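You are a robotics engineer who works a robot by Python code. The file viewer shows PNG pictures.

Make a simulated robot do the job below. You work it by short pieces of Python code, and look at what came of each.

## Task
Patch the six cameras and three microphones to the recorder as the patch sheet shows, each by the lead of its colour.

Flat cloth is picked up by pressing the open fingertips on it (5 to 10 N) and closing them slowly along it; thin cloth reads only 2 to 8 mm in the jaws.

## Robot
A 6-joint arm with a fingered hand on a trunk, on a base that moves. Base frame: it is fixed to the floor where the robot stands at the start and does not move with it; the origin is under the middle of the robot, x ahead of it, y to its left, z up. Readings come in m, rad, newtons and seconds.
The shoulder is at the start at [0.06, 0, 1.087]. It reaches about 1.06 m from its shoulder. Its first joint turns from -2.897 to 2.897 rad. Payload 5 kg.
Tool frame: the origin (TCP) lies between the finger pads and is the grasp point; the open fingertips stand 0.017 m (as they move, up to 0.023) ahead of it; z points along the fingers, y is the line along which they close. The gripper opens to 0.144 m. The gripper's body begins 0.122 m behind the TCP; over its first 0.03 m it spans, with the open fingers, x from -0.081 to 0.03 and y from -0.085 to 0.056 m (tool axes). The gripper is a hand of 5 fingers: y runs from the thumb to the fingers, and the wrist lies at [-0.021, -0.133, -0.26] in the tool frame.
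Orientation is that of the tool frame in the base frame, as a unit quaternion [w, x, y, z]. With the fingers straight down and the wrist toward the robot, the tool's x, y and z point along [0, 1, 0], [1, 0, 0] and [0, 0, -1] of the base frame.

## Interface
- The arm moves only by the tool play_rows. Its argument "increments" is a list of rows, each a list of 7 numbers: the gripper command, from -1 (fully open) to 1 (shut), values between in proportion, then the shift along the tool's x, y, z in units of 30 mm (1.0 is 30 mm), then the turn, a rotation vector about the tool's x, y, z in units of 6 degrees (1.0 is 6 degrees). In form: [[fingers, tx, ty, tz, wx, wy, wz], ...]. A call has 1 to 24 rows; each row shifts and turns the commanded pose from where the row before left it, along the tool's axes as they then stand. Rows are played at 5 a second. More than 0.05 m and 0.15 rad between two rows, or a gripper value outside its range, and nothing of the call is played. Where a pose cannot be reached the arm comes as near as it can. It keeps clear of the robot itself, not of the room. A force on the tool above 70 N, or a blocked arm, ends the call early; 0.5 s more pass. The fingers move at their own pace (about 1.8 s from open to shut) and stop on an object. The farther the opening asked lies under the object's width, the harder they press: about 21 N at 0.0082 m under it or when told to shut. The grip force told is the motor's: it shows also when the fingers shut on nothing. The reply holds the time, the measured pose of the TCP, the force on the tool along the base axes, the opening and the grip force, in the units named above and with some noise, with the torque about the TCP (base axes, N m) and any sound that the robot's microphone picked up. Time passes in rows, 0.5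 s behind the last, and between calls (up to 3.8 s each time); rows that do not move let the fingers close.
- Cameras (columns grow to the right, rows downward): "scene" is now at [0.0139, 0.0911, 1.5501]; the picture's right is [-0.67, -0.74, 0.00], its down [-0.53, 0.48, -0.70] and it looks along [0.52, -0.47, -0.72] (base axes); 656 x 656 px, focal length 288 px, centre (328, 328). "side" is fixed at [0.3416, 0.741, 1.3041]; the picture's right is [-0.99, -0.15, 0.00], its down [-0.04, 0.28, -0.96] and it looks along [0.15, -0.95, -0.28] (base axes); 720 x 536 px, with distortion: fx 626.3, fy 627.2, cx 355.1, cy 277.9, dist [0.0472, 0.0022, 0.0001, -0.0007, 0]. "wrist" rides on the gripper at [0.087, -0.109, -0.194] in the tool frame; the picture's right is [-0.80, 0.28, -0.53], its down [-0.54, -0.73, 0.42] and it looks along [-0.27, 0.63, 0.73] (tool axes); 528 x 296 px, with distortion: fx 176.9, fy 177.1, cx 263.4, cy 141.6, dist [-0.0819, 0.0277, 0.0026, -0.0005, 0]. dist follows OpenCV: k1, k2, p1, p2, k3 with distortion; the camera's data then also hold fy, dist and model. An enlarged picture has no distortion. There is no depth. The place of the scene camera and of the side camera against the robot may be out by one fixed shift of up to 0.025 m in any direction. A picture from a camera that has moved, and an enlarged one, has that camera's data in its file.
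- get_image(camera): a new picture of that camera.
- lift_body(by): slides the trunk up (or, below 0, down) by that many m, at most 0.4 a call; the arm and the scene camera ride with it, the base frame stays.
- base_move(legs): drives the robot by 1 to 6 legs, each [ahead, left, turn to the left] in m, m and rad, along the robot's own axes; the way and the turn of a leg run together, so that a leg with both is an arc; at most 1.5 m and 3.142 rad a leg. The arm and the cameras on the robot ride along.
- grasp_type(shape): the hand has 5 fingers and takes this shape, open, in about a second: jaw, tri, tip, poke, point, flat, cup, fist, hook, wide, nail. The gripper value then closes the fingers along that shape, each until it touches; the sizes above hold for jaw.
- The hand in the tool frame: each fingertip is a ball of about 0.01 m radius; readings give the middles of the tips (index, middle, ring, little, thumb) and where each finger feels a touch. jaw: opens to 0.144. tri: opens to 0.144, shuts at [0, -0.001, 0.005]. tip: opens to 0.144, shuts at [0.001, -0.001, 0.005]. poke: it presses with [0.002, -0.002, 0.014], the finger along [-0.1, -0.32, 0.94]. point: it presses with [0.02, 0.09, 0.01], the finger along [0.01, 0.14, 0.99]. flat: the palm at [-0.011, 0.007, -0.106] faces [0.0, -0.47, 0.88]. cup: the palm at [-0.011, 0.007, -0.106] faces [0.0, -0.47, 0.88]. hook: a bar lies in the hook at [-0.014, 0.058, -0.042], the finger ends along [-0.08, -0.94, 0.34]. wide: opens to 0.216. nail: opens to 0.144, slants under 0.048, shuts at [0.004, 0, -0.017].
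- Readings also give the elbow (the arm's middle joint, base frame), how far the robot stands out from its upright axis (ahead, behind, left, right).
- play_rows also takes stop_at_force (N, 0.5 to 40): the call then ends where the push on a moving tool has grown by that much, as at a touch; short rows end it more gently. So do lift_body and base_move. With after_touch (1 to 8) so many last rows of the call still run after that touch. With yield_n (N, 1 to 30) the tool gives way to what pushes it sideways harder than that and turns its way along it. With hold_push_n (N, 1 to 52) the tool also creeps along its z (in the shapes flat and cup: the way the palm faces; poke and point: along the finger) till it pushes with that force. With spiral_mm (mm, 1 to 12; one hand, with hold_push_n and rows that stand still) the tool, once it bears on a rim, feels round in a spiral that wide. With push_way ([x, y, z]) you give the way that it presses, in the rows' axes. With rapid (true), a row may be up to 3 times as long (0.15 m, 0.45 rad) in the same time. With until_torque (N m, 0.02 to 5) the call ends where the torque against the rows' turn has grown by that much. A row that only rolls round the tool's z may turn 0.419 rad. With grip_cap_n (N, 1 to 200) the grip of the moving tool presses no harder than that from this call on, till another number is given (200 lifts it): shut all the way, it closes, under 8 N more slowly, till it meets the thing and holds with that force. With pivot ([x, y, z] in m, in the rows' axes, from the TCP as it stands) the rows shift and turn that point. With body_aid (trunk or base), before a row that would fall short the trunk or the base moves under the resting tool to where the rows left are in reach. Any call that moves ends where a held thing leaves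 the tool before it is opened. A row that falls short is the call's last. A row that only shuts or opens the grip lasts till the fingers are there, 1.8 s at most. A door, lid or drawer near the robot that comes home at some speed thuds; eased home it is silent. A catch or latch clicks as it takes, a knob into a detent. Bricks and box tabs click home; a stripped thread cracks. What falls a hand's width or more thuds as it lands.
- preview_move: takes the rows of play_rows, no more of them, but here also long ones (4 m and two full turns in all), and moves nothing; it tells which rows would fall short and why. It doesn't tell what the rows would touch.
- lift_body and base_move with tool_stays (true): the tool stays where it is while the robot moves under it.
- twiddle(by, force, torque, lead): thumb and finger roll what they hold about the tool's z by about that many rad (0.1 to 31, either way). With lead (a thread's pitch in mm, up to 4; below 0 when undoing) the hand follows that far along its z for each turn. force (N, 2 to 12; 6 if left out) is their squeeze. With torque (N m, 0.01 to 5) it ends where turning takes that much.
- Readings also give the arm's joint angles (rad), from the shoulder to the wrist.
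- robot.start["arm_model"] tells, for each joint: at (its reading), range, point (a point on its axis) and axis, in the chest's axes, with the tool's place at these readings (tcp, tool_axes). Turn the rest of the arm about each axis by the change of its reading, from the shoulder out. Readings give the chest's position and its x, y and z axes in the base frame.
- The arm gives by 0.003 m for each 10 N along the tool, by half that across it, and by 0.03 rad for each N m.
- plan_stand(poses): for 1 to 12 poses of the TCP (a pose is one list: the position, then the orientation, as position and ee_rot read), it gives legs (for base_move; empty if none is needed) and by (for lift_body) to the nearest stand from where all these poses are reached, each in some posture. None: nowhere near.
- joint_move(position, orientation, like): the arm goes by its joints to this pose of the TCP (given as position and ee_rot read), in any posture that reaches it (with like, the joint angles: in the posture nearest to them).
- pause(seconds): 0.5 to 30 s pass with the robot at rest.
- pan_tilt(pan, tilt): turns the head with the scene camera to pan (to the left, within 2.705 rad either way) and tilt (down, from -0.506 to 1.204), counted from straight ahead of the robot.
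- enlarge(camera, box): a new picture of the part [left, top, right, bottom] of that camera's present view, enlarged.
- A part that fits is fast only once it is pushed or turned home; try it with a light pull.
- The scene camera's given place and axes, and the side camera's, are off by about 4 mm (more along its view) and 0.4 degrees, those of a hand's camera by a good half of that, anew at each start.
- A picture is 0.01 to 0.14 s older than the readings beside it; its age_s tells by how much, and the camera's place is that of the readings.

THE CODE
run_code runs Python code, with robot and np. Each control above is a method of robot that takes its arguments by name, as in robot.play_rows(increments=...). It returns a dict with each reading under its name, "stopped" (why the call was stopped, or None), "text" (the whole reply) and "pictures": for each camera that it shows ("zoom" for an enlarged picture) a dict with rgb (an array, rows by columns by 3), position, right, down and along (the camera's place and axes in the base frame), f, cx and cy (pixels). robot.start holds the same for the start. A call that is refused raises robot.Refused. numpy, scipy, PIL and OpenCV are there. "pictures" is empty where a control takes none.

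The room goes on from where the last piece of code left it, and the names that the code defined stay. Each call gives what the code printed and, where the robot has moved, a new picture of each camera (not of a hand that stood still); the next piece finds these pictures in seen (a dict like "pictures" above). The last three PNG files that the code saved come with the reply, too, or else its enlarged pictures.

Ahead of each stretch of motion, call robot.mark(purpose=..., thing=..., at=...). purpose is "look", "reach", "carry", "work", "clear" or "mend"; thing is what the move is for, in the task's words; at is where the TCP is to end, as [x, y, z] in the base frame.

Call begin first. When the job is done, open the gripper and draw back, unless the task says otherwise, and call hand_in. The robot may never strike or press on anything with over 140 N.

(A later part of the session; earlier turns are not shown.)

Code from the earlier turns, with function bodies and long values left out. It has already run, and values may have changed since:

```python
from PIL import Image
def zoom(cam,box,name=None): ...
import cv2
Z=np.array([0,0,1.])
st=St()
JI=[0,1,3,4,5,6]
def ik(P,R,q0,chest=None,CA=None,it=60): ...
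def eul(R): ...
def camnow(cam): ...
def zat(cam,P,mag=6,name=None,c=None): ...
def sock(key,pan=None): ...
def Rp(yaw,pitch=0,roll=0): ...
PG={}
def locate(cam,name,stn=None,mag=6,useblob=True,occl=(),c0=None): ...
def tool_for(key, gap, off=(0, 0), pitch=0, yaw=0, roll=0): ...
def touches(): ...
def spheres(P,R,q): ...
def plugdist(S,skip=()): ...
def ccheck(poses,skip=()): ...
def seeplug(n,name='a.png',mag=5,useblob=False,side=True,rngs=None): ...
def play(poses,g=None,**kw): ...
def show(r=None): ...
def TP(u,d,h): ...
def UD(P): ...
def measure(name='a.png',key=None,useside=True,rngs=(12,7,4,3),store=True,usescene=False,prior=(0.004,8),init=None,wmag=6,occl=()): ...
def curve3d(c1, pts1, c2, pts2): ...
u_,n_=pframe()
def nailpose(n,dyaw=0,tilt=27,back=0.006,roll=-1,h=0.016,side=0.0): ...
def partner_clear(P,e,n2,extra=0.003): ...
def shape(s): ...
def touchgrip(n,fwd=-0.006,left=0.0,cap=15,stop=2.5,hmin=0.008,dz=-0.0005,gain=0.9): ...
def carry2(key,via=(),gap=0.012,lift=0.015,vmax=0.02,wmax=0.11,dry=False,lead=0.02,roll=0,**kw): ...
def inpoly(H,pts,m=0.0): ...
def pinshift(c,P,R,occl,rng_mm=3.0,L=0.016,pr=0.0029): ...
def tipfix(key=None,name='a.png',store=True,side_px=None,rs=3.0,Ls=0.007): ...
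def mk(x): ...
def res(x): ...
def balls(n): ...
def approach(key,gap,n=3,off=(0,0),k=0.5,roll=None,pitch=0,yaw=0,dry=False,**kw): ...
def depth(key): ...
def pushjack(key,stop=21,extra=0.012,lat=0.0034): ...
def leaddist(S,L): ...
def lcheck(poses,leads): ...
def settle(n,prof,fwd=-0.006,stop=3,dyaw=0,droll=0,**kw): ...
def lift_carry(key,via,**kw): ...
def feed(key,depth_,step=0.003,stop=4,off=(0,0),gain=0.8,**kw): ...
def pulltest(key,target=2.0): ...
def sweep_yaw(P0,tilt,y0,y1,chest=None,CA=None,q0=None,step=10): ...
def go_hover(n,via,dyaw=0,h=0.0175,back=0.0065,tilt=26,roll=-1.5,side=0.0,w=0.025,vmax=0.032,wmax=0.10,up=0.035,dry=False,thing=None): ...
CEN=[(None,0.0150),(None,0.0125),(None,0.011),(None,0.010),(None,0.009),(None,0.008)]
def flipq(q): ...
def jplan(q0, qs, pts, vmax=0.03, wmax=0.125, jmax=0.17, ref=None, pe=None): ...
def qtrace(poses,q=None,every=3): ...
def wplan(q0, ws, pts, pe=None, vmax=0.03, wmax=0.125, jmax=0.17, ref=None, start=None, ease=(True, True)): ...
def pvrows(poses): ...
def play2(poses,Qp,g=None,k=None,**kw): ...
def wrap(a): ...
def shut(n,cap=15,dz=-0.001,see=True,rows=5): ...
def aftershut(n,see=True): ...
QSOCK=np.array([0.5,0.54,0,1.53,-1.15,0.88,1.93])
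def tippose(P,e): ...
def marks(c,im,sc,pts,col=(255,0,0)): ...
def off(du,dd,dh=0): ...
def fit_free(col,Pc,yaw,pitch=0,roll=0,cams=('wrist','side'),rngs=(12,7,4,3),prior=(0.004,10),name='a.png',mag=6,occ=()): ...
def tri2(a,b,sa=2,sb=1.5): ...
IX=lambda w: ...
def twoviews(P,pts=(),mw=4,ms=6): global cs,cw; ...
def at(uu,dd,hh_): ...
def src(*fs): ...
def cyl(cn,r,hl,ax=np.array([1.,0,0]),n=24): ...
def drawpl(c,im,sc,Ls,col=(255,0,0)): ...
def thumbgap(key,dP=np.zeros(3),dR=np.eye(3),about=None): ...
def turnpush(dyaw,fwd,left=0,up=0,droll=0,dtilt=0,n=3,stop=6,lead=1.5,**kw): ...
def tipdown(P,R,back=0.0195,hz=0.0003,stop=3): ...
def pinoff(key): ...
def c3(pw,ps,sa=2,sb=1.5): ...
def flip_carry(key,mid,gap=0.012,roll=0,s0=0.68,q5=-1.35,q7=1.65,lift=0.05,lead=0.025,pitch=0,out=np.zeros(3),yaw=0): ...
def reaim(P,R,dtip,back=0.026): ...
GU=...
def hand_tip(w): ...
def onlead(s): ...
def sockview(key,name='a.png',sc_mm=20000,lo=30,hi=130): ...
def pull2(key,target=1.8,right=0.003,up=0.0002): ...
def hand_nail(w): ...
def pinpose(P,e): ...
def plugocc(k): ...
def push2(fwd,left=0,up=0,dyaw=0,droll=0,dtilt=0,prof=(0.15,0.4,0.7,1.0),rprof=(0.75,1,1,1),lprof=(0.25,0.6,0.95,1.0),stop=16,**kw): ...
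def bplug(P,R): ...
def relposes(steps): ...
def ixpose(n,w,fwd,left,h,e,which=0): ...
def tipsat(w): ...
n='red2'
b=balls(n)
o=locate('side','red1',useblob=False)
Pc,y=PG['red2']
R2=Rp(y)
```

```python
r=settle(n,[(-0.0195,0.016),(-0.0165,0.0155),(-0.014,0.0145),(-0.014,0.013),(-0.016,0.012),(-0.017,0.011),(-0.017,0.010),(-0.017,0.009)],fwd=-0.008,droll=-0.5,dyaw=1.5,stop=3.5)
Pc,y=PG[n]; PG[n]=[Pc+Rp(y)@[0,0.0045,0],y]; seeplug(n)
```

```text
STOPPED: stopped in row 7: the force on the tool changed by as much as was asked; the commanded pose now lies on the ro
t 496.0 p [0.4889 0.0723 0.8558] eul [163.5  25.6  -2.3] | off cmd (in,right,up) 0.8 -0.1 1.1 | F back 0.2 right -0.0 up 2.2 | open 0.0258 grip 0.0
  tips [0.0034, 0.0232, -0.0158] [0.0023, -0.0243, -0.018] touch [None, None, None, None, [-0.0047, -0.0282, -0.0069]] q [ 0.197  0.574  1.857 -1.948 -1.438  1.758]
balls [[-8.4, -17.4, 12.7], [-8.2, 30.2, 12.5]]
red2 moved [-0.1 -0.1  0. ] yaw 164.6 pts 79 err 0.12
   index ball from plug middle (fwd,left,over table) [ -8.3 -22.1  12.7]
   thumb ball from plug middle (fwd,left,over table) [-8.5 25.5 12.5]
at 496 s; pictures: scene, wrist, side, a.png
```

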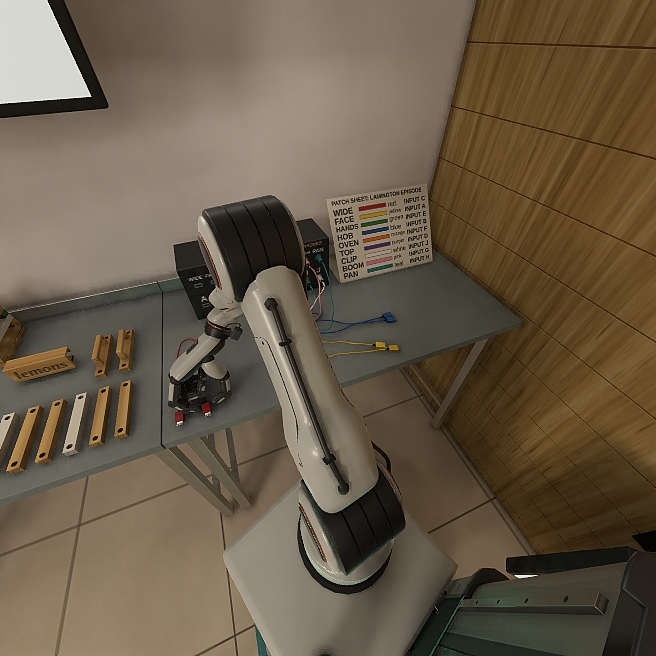

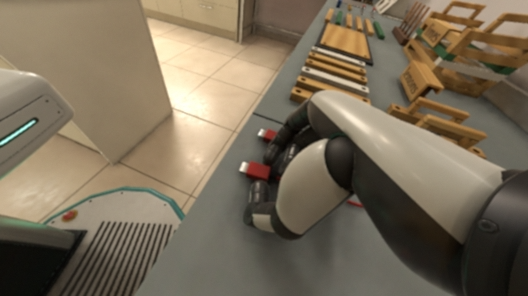

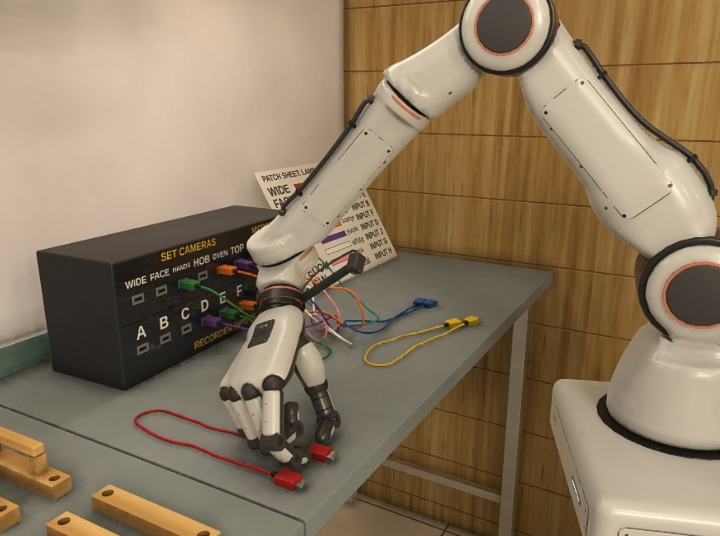

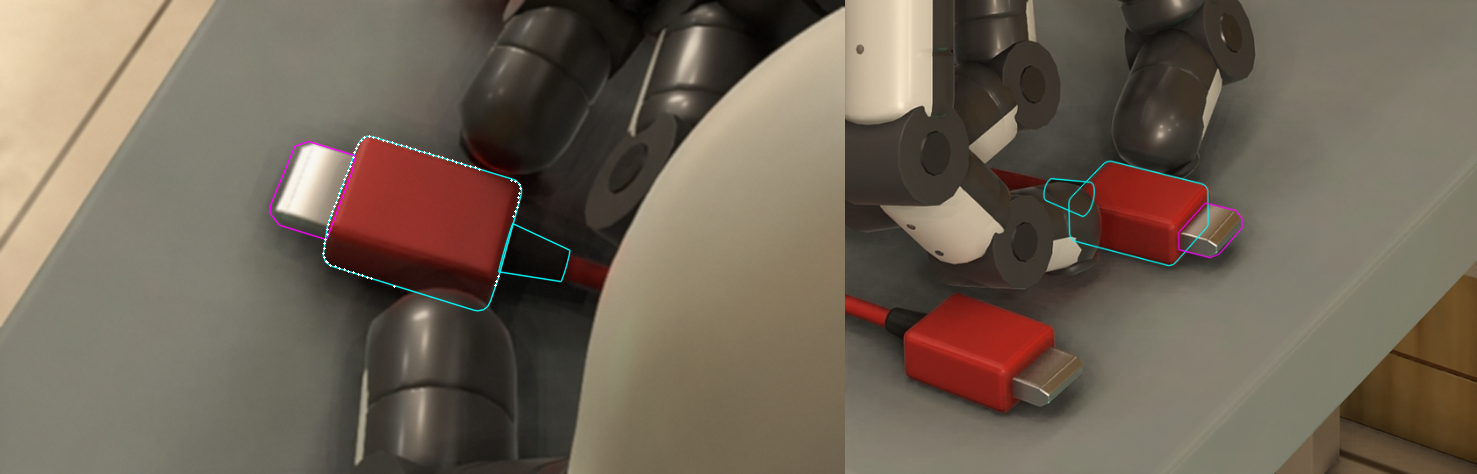

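```python
shut(n); P,R=measure(name='b.png'); touches()
key='L3'
Pt,Rt=tool_for(key,-0.010); print(eul(Rt)); S=spheres(Pt,Rt,ik(Pt,Rt,QSOCK)[0]); dp=plugdist(S); dl=leaddist(S,[sock('U3')-n_*0.038]+GU)
for i in range(43):
    if dp[i]<0.015 or dl[i]<0.005: print(i,(UD(S[i,:3])*1000).round(0),S[i,3],round(dp[i]*1000,1),round(dl[i]*1000,1))
```

```text
t 498.1 p [0.4895 0.0732 0.8544] eul [163.5  25.6  -2.3] | off cmd (in,right,up) 1.0 -1.2 0.7 | F back -0.1 right 0.7 up 2.8 | open 0.0145 grip 14.9
  tips [0.0049, 0.0168, -0.0167] [0.004, -0.0196, -0.0187] touch [[0.0045, 0.0094, -0.0154], None, None, None, [0.0013, -0.0126, -0.0146]] q [ 0.195  0.574  1.861 -1.946 -1.433  1.754]
red2 moved [-1.5 -1.1  0. ] yaw 166.5 pts 61 err 0.07
   index ball from plug middle (fwd,left,over table) [ -9.2 -17.4  12.5]
   thumb ball from plug middle (fwd,left,over table) [-8.3 19.  12.6]
 finger 0 in plug frame: touch [-22.5 -10.1   4.9] ball [-23.2 -17.4   6.5]
 finger 4 in plug frame: touch [-23.5  11.9   2. ] ball [-22.3  19.    6.6]
plug in tool [22.2 -2.4 -2. ]
plug in tool [22.4 -2.9 -2.7] ypr in grip [ 4.1  2.4 -0.5] pts [74, 81] err mm 0.03 wrist shift [-0.1 -0.4  0.5]
 finger 0 in plug frame: touch [-22.4 -10.8   4. ] ball [-23.1 -18.2   5.3]
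 finger 4 in plug frame: touch [-23.4  11.4   2.1] ball [-22.2  18.3   7. ]
[-23.2092  24.6091   0.3829]
10 [157.  26.  59.] 0.009 7.8 57.5
11 [168.  29.  63.] 0.0095 -2.7 52.1
12 [178.  31.  67.] 0.01 -2.7 48.2
13 [189.  37.  81.] 0.011 10.5 39.8
20 [183.  55.  79.] 0.014 11.6 20.3
23 [173.  81.  76.] 0.014 32.0 -0.9
30 [133.  90. 149.] 0.035 14.9 6.4
at 498 s; pictures: scene, wrist, side, a.png, b.png
```

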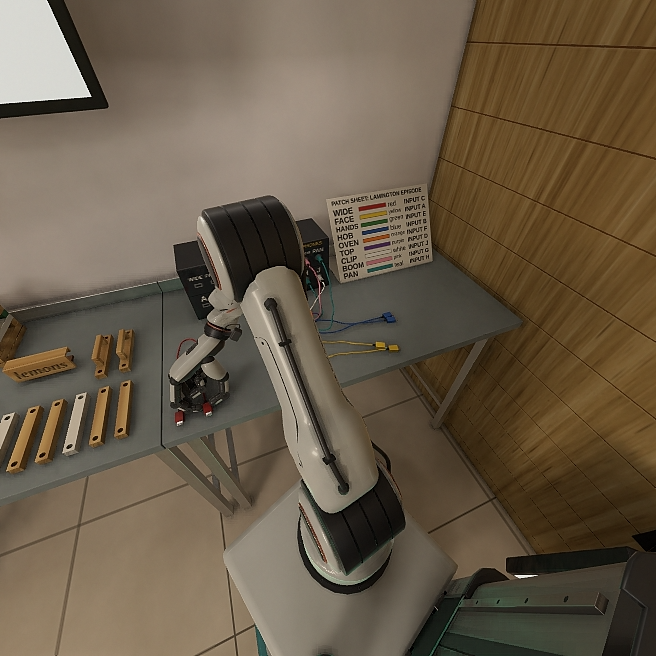

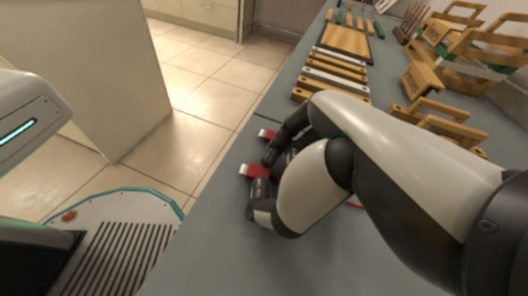

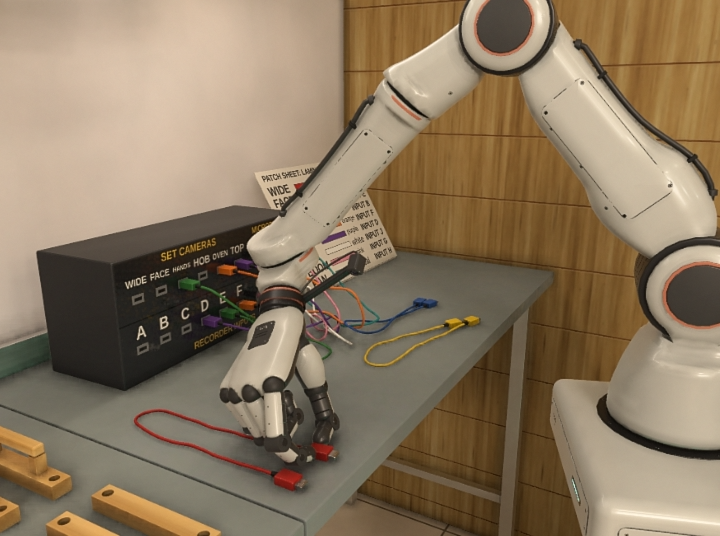

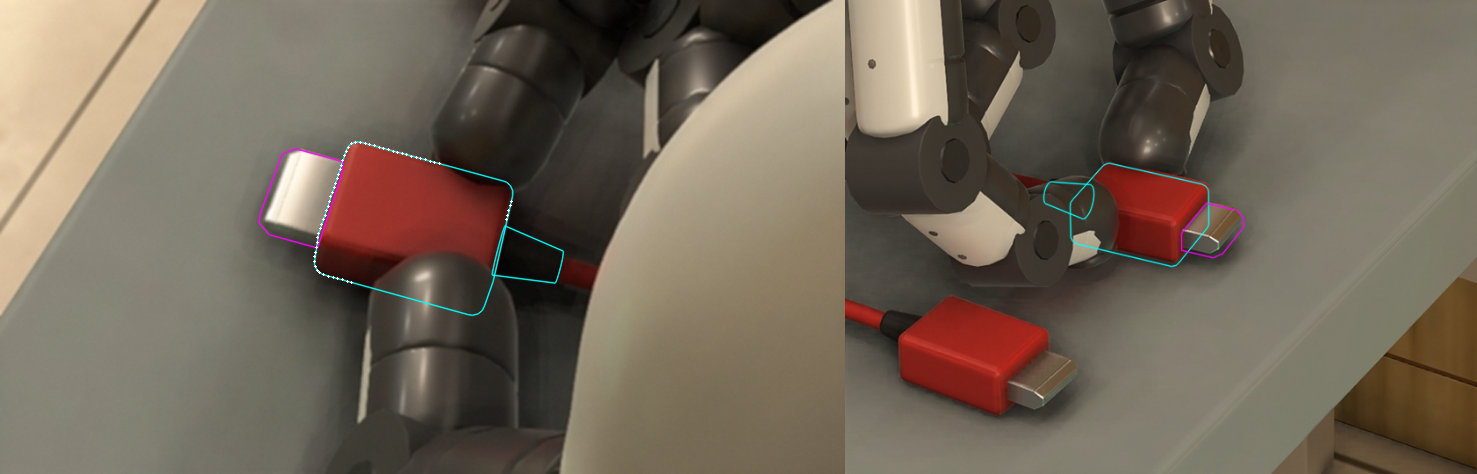

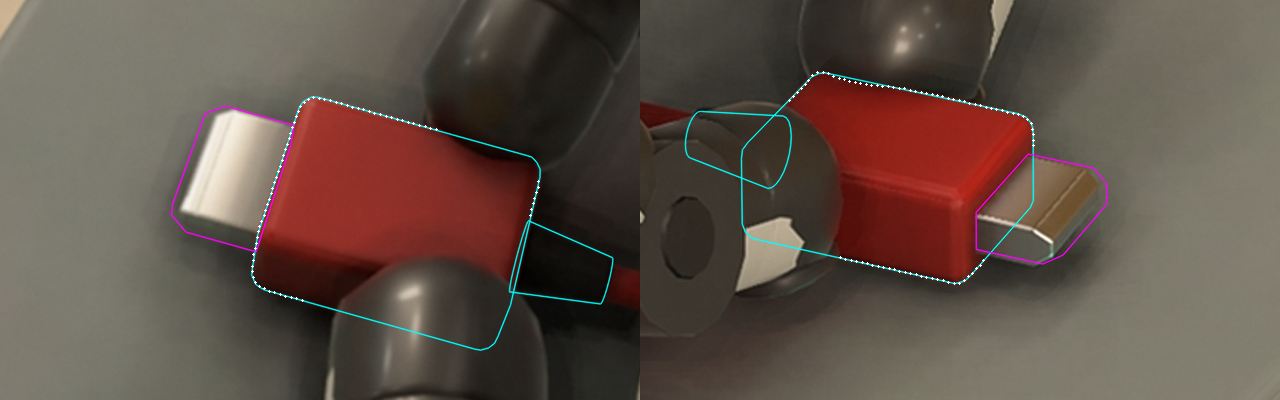

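```python
poses,Qp=flip_carry(key,[(0.42,TP(0.06,0.29,0.155)),(0.78,TP(0.115,0.17,0.115))],gap=.011,s0=.6,q5=-1.3,q7=1.68,lift=.05,roll=-1.5,yaw=-1.5)
ccheck(poses); _=qtrace(poses,every=2); print(len(poses)); print(Qp[::3][:,JI].round(2))
lcheck(poses[-12:],[[sock('U3')-n_*0.038]+GU])
print(pvrows(poses[:24]))
```

```text
rows 32, box 33 mm (row 31, ball 3), plugs 8 mm (row 31, ball 12), table 4, joint step 0.17, ik err 0.0020, q [-0.01  0.68  0.    1.52 -1.27  1.3   2.29]
0 [-0.016  0.346 -0.002] [164.  26.  -2.] [ 0.19  0.57  1.85 -1.95 -1.45  1.77]
2 [-0.017  0.346  0.016] [157.  25.  -4.] [ 0.23  0.49  1.93 -1.89 -1.39  1.77]
4 [-0.019  0.345  0.039] [144.  24.  -6.] [ 0.28  0.35  2.1  -1.79 -1.25  1.74]
6 [-0.019  0.343  0.062] [131.  22.  -8.] [ 0.3   0.19  2.26 -1.68 -1.1   1.72]
8 [-0.004  0.332  0.09 ] [118.  20. -10.] [ 0.33  0.01  2.4  -1.58 -0.93  1.7 ]
10 [0.02  0.314 0.118] [105.  18. -13.] [ 0.35 -0.15  2.5  -1.49 -0.76  1.69]
12 [0.049 0.293 0.137] [ 92.  17. -15.] [ 0.35 -0.26  2.56 -1.41 -0.56  1.68]
14 [0.073 0.267 0.136] [ 77.  18. -14.] [ 0.29 -0.27  2.55 -1.34 -0.29  1.68]
16 [0.093 0.23  0.124] [ 62.  16. -10.] [ 0.19 -0.17  2.46 -1.3   0.04  1.68]
18 [0.105 0.197 0.11 ] [48. 15. -6.] [ 0.12 -0.05  2.34 -1.29  0.3   1.74]
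20 [0.115 0.168 0.098] [33. 15. -4.] [ 0.07  0.08  2.21 -1.28  0.54  1.85]
22 [0.122 0.142 0.086] [18. 16. -3.] [ 0.03  0.2   2.09 -1.28  0.74  1.97]
24 [0.127 0.118 0.073] [ 4. 18. -2.] [ 0.    0.33  1.96 -1.27  0.92  2.09]
26 [0.133 0.091 0.058] [-10.  21.  -2.] [-0.02  0.47  1.8  -1.27  1.11  2.22]
28 [0.137 0.065 0.043] [-24.  25.  -1.] [-0.03  0.62  1.62 -1.27  1.28  2.34]
30 [0.137 0.044 0.043] [-24.  25.  -1.] [-0.02  0.67  1.54 -1.27  1.3   2.3 ]
31 [0.137 0.04  0.043] [-24.  25.  -1.] [-0.01  0.68  1.52 -1.27  1.3   2.29]
32
[[ 0.19  0.56  1.85 -1.95 -1.46  1.78]
 [ 0.25  0.43  2.02 -1.84 -1.32  1.75]
 [ 0.3   0.19  2.26 -1.68 -1.1   1.72]
 [ 0.34 -0.07  2.45 -1.54 -0.85  1.7 ]
 [ 0.35 -0.26  2.56 -1.41 -0.56  1.68]
 [ 0.25 -0.24  2.52 -1.31 -0.14  1.68]
 [ 0.12 -0.05  2.34 -1.29  0.3   1.74]
 [ 0.05  0.13  2.16 -1.28  0.63  1.91]
 [ 0.    0.33  1.96 -1.27  0.92  2.09]
 [-0.02  0.55  1.71 -1.27  1.19  2.28]
 [-0.03  0.62  1.62 -1.27  1.28  2.34]]
leads [[55], [45], [31], [20], [10], [0], [-6], [-4], [-8], [-10], [-3], [0]]
would fall short: row 14, 18, 19, 20, 21, 22 (row 14: joint 3 at its end (1 is at the shoulder); short by 0.007 m and 0.07 rad; another posture of the arm reaches the last pose; with body_aid the robot looks for a place from which the rows are in reach)
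at 498 s; pictures: scene, wrist, side
```

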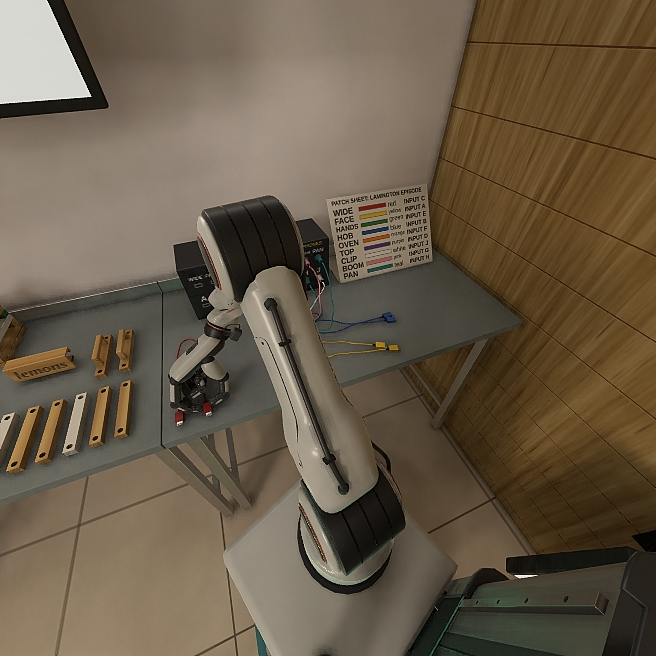

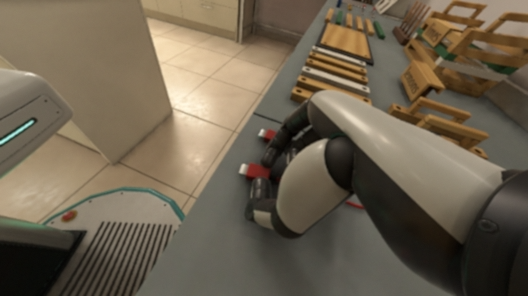

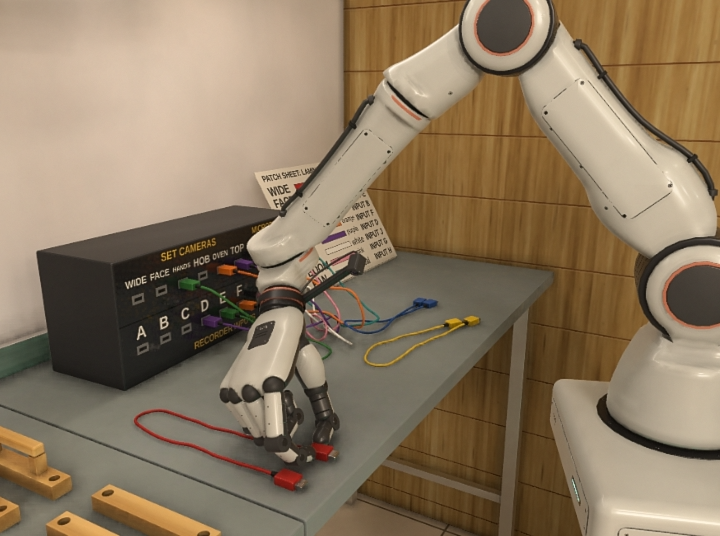

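```python
poses,Qp=flip_carry(key,[(0.42,TP(0.055,0.262,0.135)),(0.78,TP(0.105,0.15,0.10))],gap=.013,s0=.58,q5=-1.3,q7=1.7,lift=.045,roll=-1.5,yaw=-1.5)
ccheck(poses); _=qtrace(poses,every=3); print(len(poses), Qp[:,3].max())
print(pvrows(poses[:24]))
```

```text
rows 32, box 35 mm (row 31, ball 3), plugs 10 mm (row 31, ball 12), table 4, joint step 0.17, ik err 0.0001, q [-0.01  0.67  0.    1.53 -1.27  1.3   2.29]
0 [-0.016  0.346 -0.002] [164.  26.  -2.] [ 0.19  0.57  1.85 -1.95 -1.45  1.77]
3 [-0.018  0.345  0.023] [151.  25.  -4.] [ 0.25  0.44  2.   -1.85 -1.33  1.76]
6 [-0.019  0.343  0.054] [130.  23.  -6.] [ 0.3   0.21  2.25 -1.68 -1.08  1.73]
9 [0.001 0.319 0.086] [111.  21.  -9.] [ 0.33 -0.    2.42 -1.54 -0.84  1.71]
12 [0.041 0.273 0.116] [ 90.  19. -12.] [ 0.33 -0.14  2.48 -1.41 -0.54  1.7 ]
15 [0.071 0.225 0.113] [69. 18. -9.] [ 0.23 -0.11  2.43 -1.31 -0.13  1.7 ]
18 [0.093 0.177 0.095] [47. 15. -5.] [ 0.1   0.05  2.27 -1.29  0.32  1.76]
21 [0.108 0.141 0.08 ] [25. 15. -3.] [ 0.04  0.2   2.1  -1.28  0.64  1.92]
24 [0.121 0.109 0.065] [ 4. 18. -2.] [-0.    0.37  1.92 -1.27  0.93  2.1 ]
27 [0.133 0.077 0.048] [-17.  23.  -2.] [-0.03  0.56  1.7  -1.27  1.2   2.29]
30 [0.137 0.046 0.043] [-24.  25.  -1.] [-0.02  0.66  1.54 -1.27  1.29  2.3 ]
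31 [0.137 0.042 0.043] [-24.  25.  -1.] [-0.01  0.67  1.53 -1.27  1.3   2.29]
32 2.48465566475149
every row is in reach
at 498 s; pictures: scene, wrist, side
```

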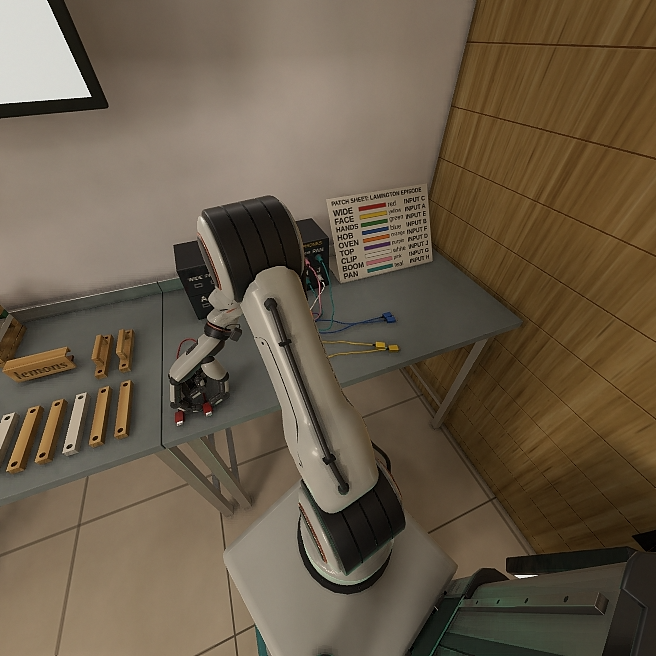

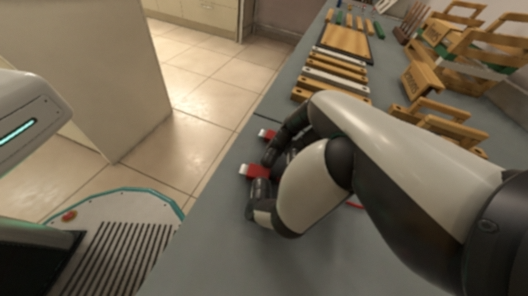

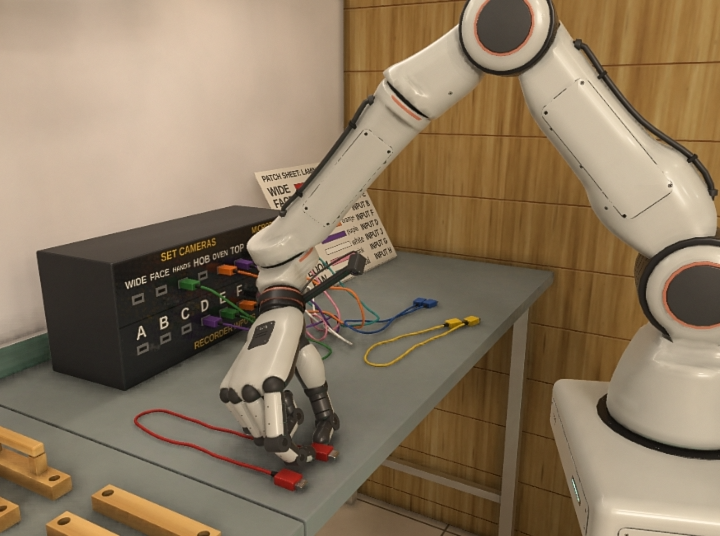

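```python
robot.mark(purpose='carry',thing='red lead, plug to input C',at=list(poses[-1][0]))
r=play(poses[:24]); show(); print('off plan',np.abs(st.q-Qp[23]).max().round(2))
P,R=measure(name='c.png'); touches()
twoviews(TP(0.12,0.14,0.05),[],2,2.5)
```

```text
t 503.4 p [ 0.6583 -0.1276  0.9313] eul [10.7 17.3 -1.9] | off cmd (in,right,up) -0.8 0.9 1.4 | F back -1.1 right -0.2 up -0.2 | open 0.014 grip 6.7
  tips [0.0036, 0.0159, -0.0159] [0.0041, -0.0192, -0.0179] touch [[0.0028, 0.009, -0.0149], None, None, None, [0.0026, -0.0109, -0.0158]] q [ 0.014  0.302  1.993 -1.269  0.831  2.046]
off plan 0.01
plug in tool [20.  -0.7 -1.2] ypr in grip [3.2 2.5 0.7] pts [70, 0] err mm 0.03 wrist shift [0.  0.1 0.1]
 finger 0 in plug frame: touch [-21.9  -8.4   5.4] ball [-21.9 -15.3   6.8]
 finger 4 in plug frame: touch [-21.3  11.5   5.8] ball [-20.4  19.8   8.3]
at 503 s; pictures: scene, wrist, side, c.png, a.png, b.png
```

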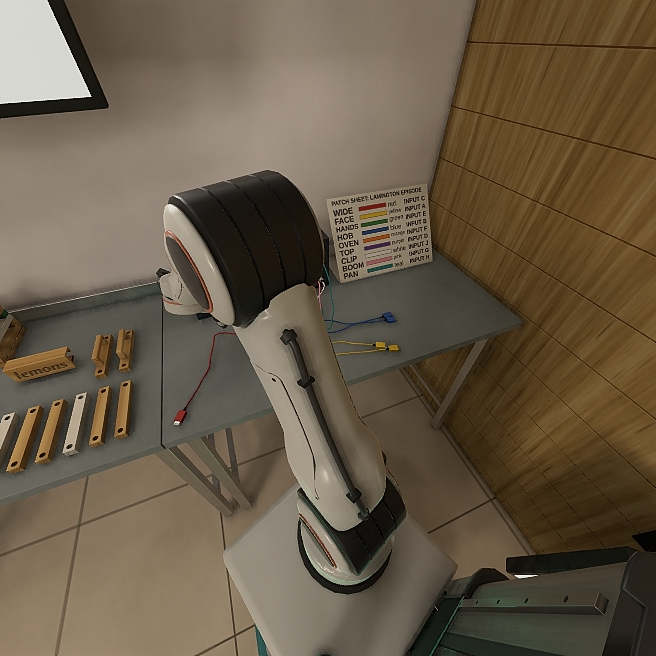

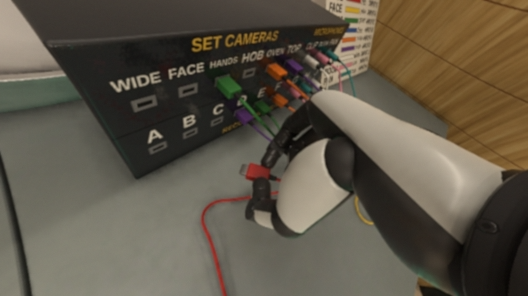

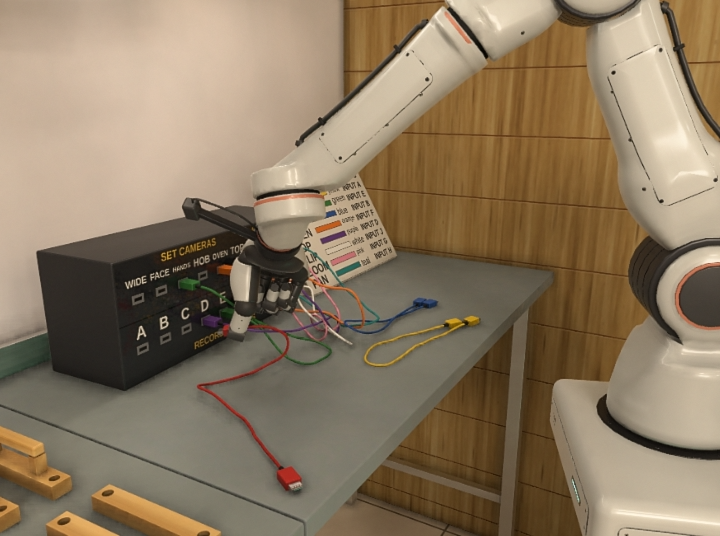

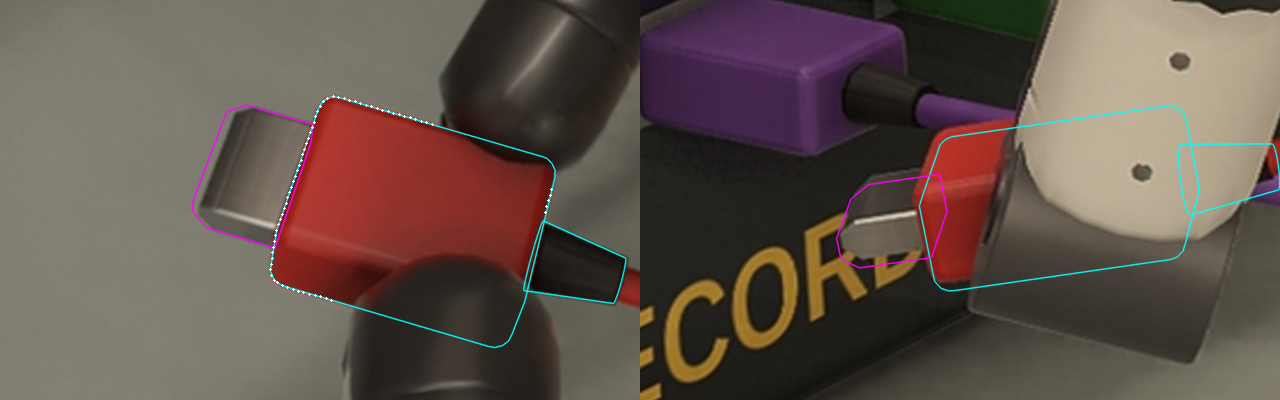

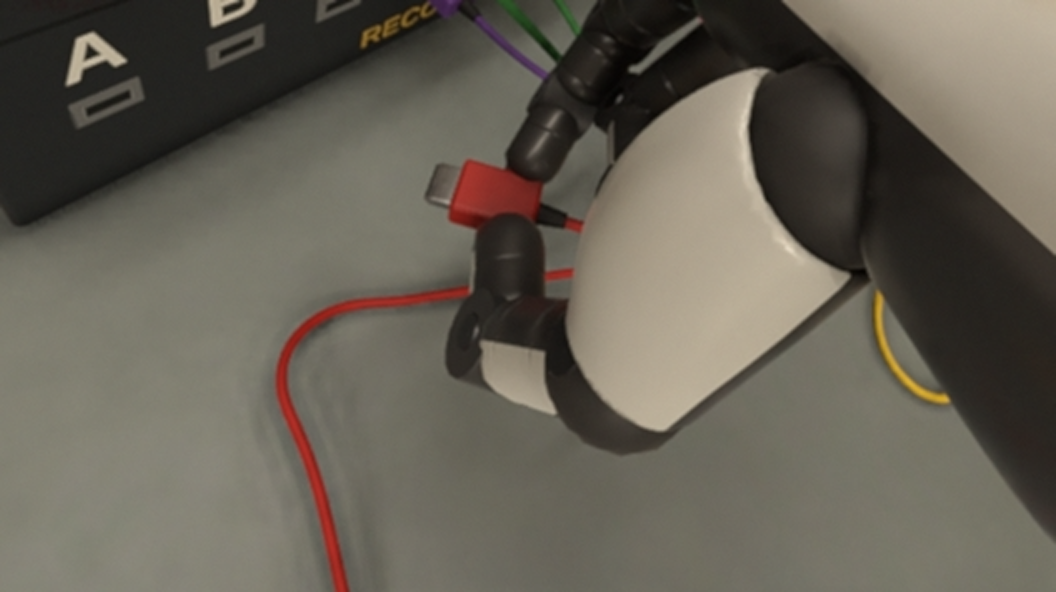

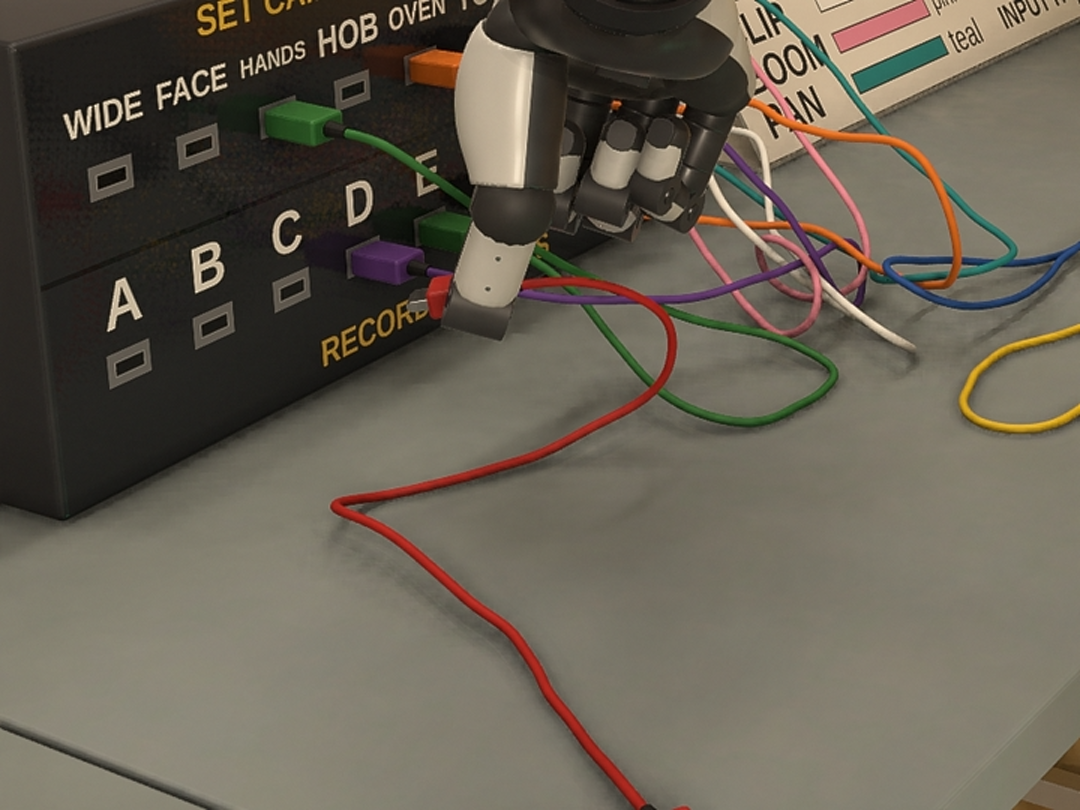

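```python
r=play(poses[24:]); show(); P,R=measure(key=key); touches()
twoviews(sock(key)-n_*0.04+Z*0.03+u_*0.02,[],2.5,5); 
import os; os.replace('a.png','c.png'); P,R=measure(key=key)
```

```text
t 505.4 p [ 0.724  -0.1721  0.9038] eul [-24.6  24.8  -0.9] | off cmd (in,right,up) -1.1 1.0 0.8 | F back -0.1 right 0.1 up -0.3 | open 0.0124 grip 6.6
  tips [0.0042, 0.0156, -0.0149] [0.0028, -0.0206, -0.0175] touch [[0.0036, 0.009, -0.0146], None, None, None, [0.0029, -0.0111, -0.0171]] q [-0.009  0.667  1.536 -1.26   1.293  2.295]
station fix [ 1.3  1.3 -0.3  0.   0.2 -5.2] ['L1', 'L2', 'U1', 'U2'] [('L4', 45), ('L5', 38)]
plug in tool [21.  -2.1 -1. ] ypr in grip [3.8 2.1 2.8] pts [76, 40] err mm 0.05 wrist shift [ 0.2 -0.   0.2]
tip vs L3: right 2.2 up -1.2 gap 14.8 mm | yaw -2.2 pitch -0.2 roll 2.2
 finger 0 in plug frame: touch [-22.2  -9.4   5.4] ball [-22.2 -15.9   6.3]
 finger 4 in plug frame: touch [-22.6  10.9   6.4] ball [-22.2  20.4   6.2]
station fix [ 1.3  1.3 -0.3  0.1  0.2 -5.3] ['L1', 'L2', 'U1', 'U2'] [('L4', 45), ('L5', 38)]
plug in tool [21.  -2.1 -1. ] ypr in grip [3.8 2.  2.8] pts [77, 39] err mm 0.05 wrist shift [ 0.2 -0.   0.2]
tip vs L3: right 2.1 up -1.3 gap 14.8 mm | yaw -2.2 pitch -0.3 roll 2.2
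at 505 s; pictures: scene, wrist, side, c.png, b.png, a.png
```

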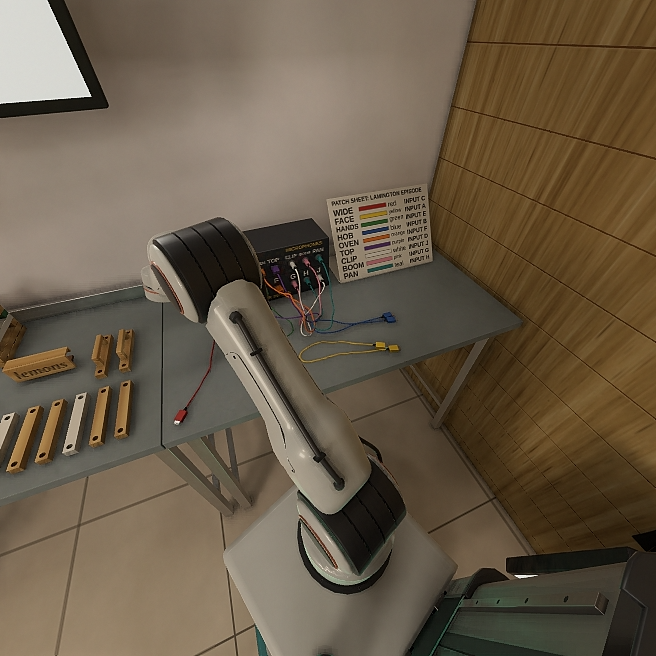

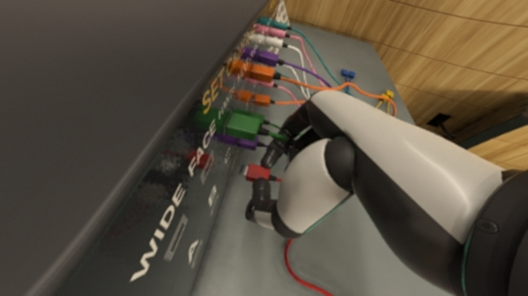

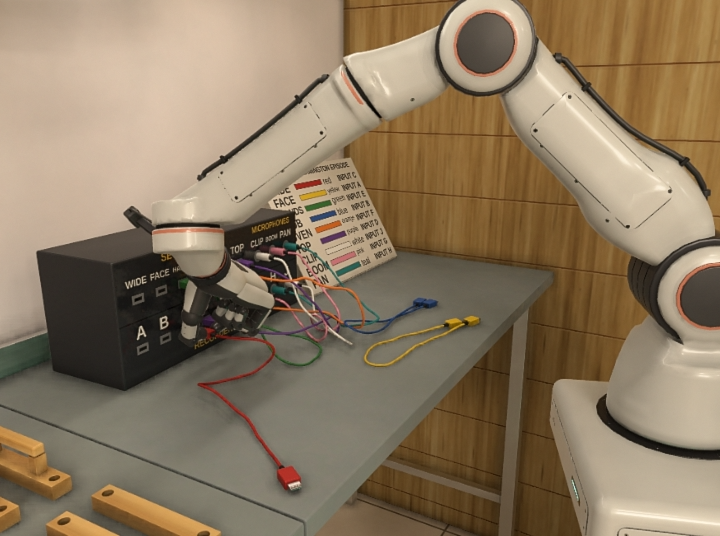

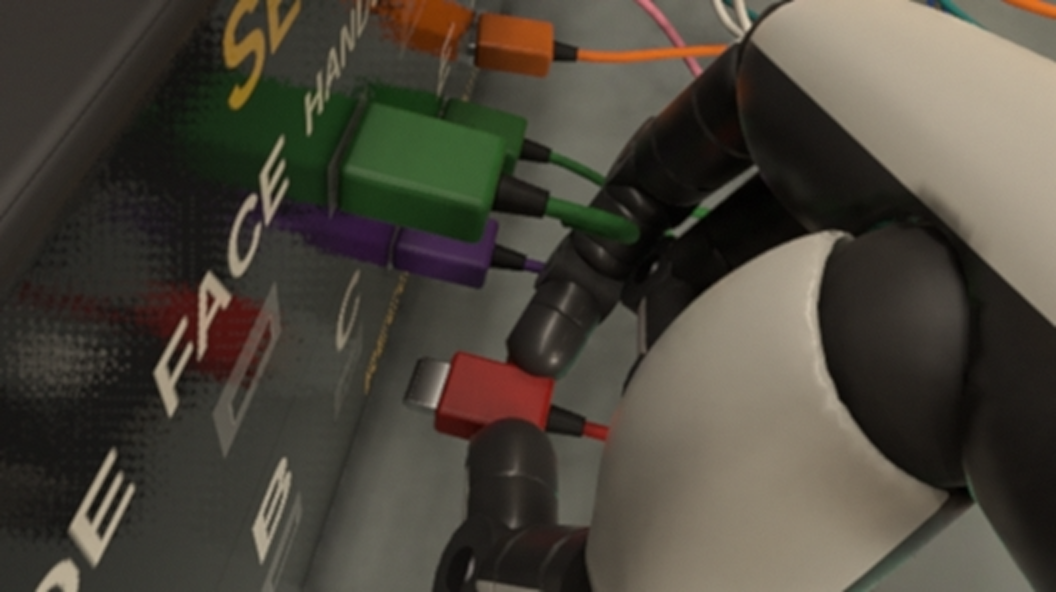

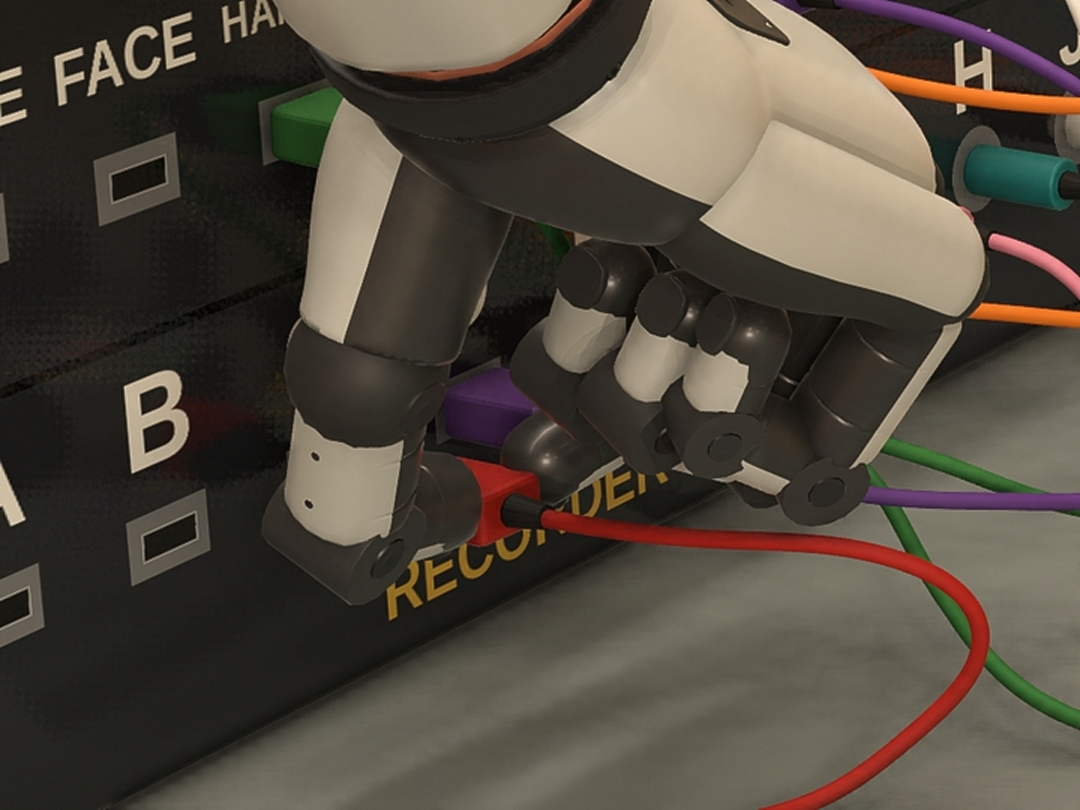

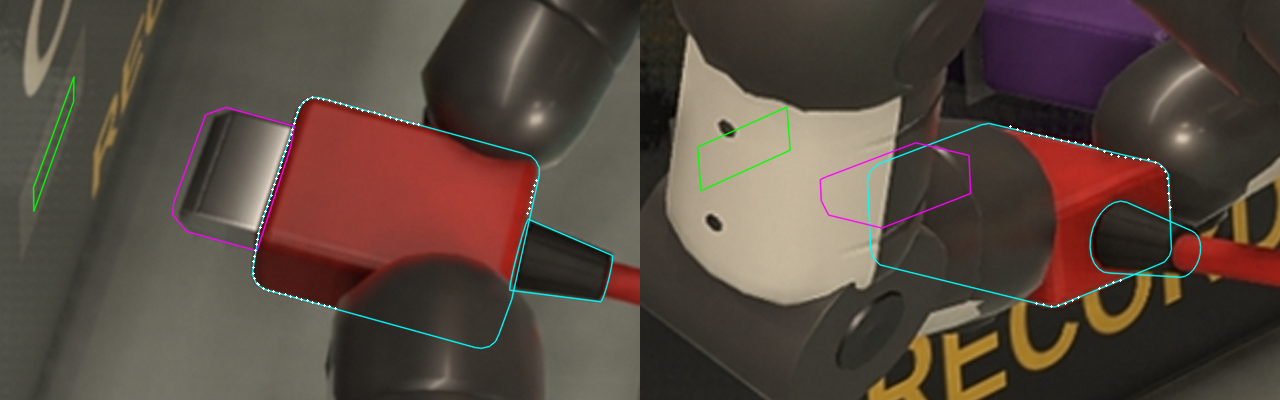

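```python
def gam(im,g=0.55): return (255*(im/255.)**g).astype(np.uint8)
c0=camnow('wrist'); 
Image.fromarray(gam(cv2.resize(zoom('wrist',[250,115,330,160])['rgb'],None,fx=2.2,fy=2.2,interpolation=cv2.INTER_CUBIC))).save('a.png')
Image.fromarray(gam(cv2.resize(zat('side',TP(0.18,0.08,0.085),7)['rgb'],None,fx=1.5,fy=1.5,interpolation=cv2.INTER_CUBIC))).save('b.png')
Image.fromarray(gam(cv2.resize(zat('scene',TP(0.2,0.1,0.06),6)['rgb'],None,fx=1.3,fy=1.3,interpolation=cv2.INTER_CUBIC))).save('c.png')
```

```text
at 505 s; pictures: a.png, b.png, c.png
```

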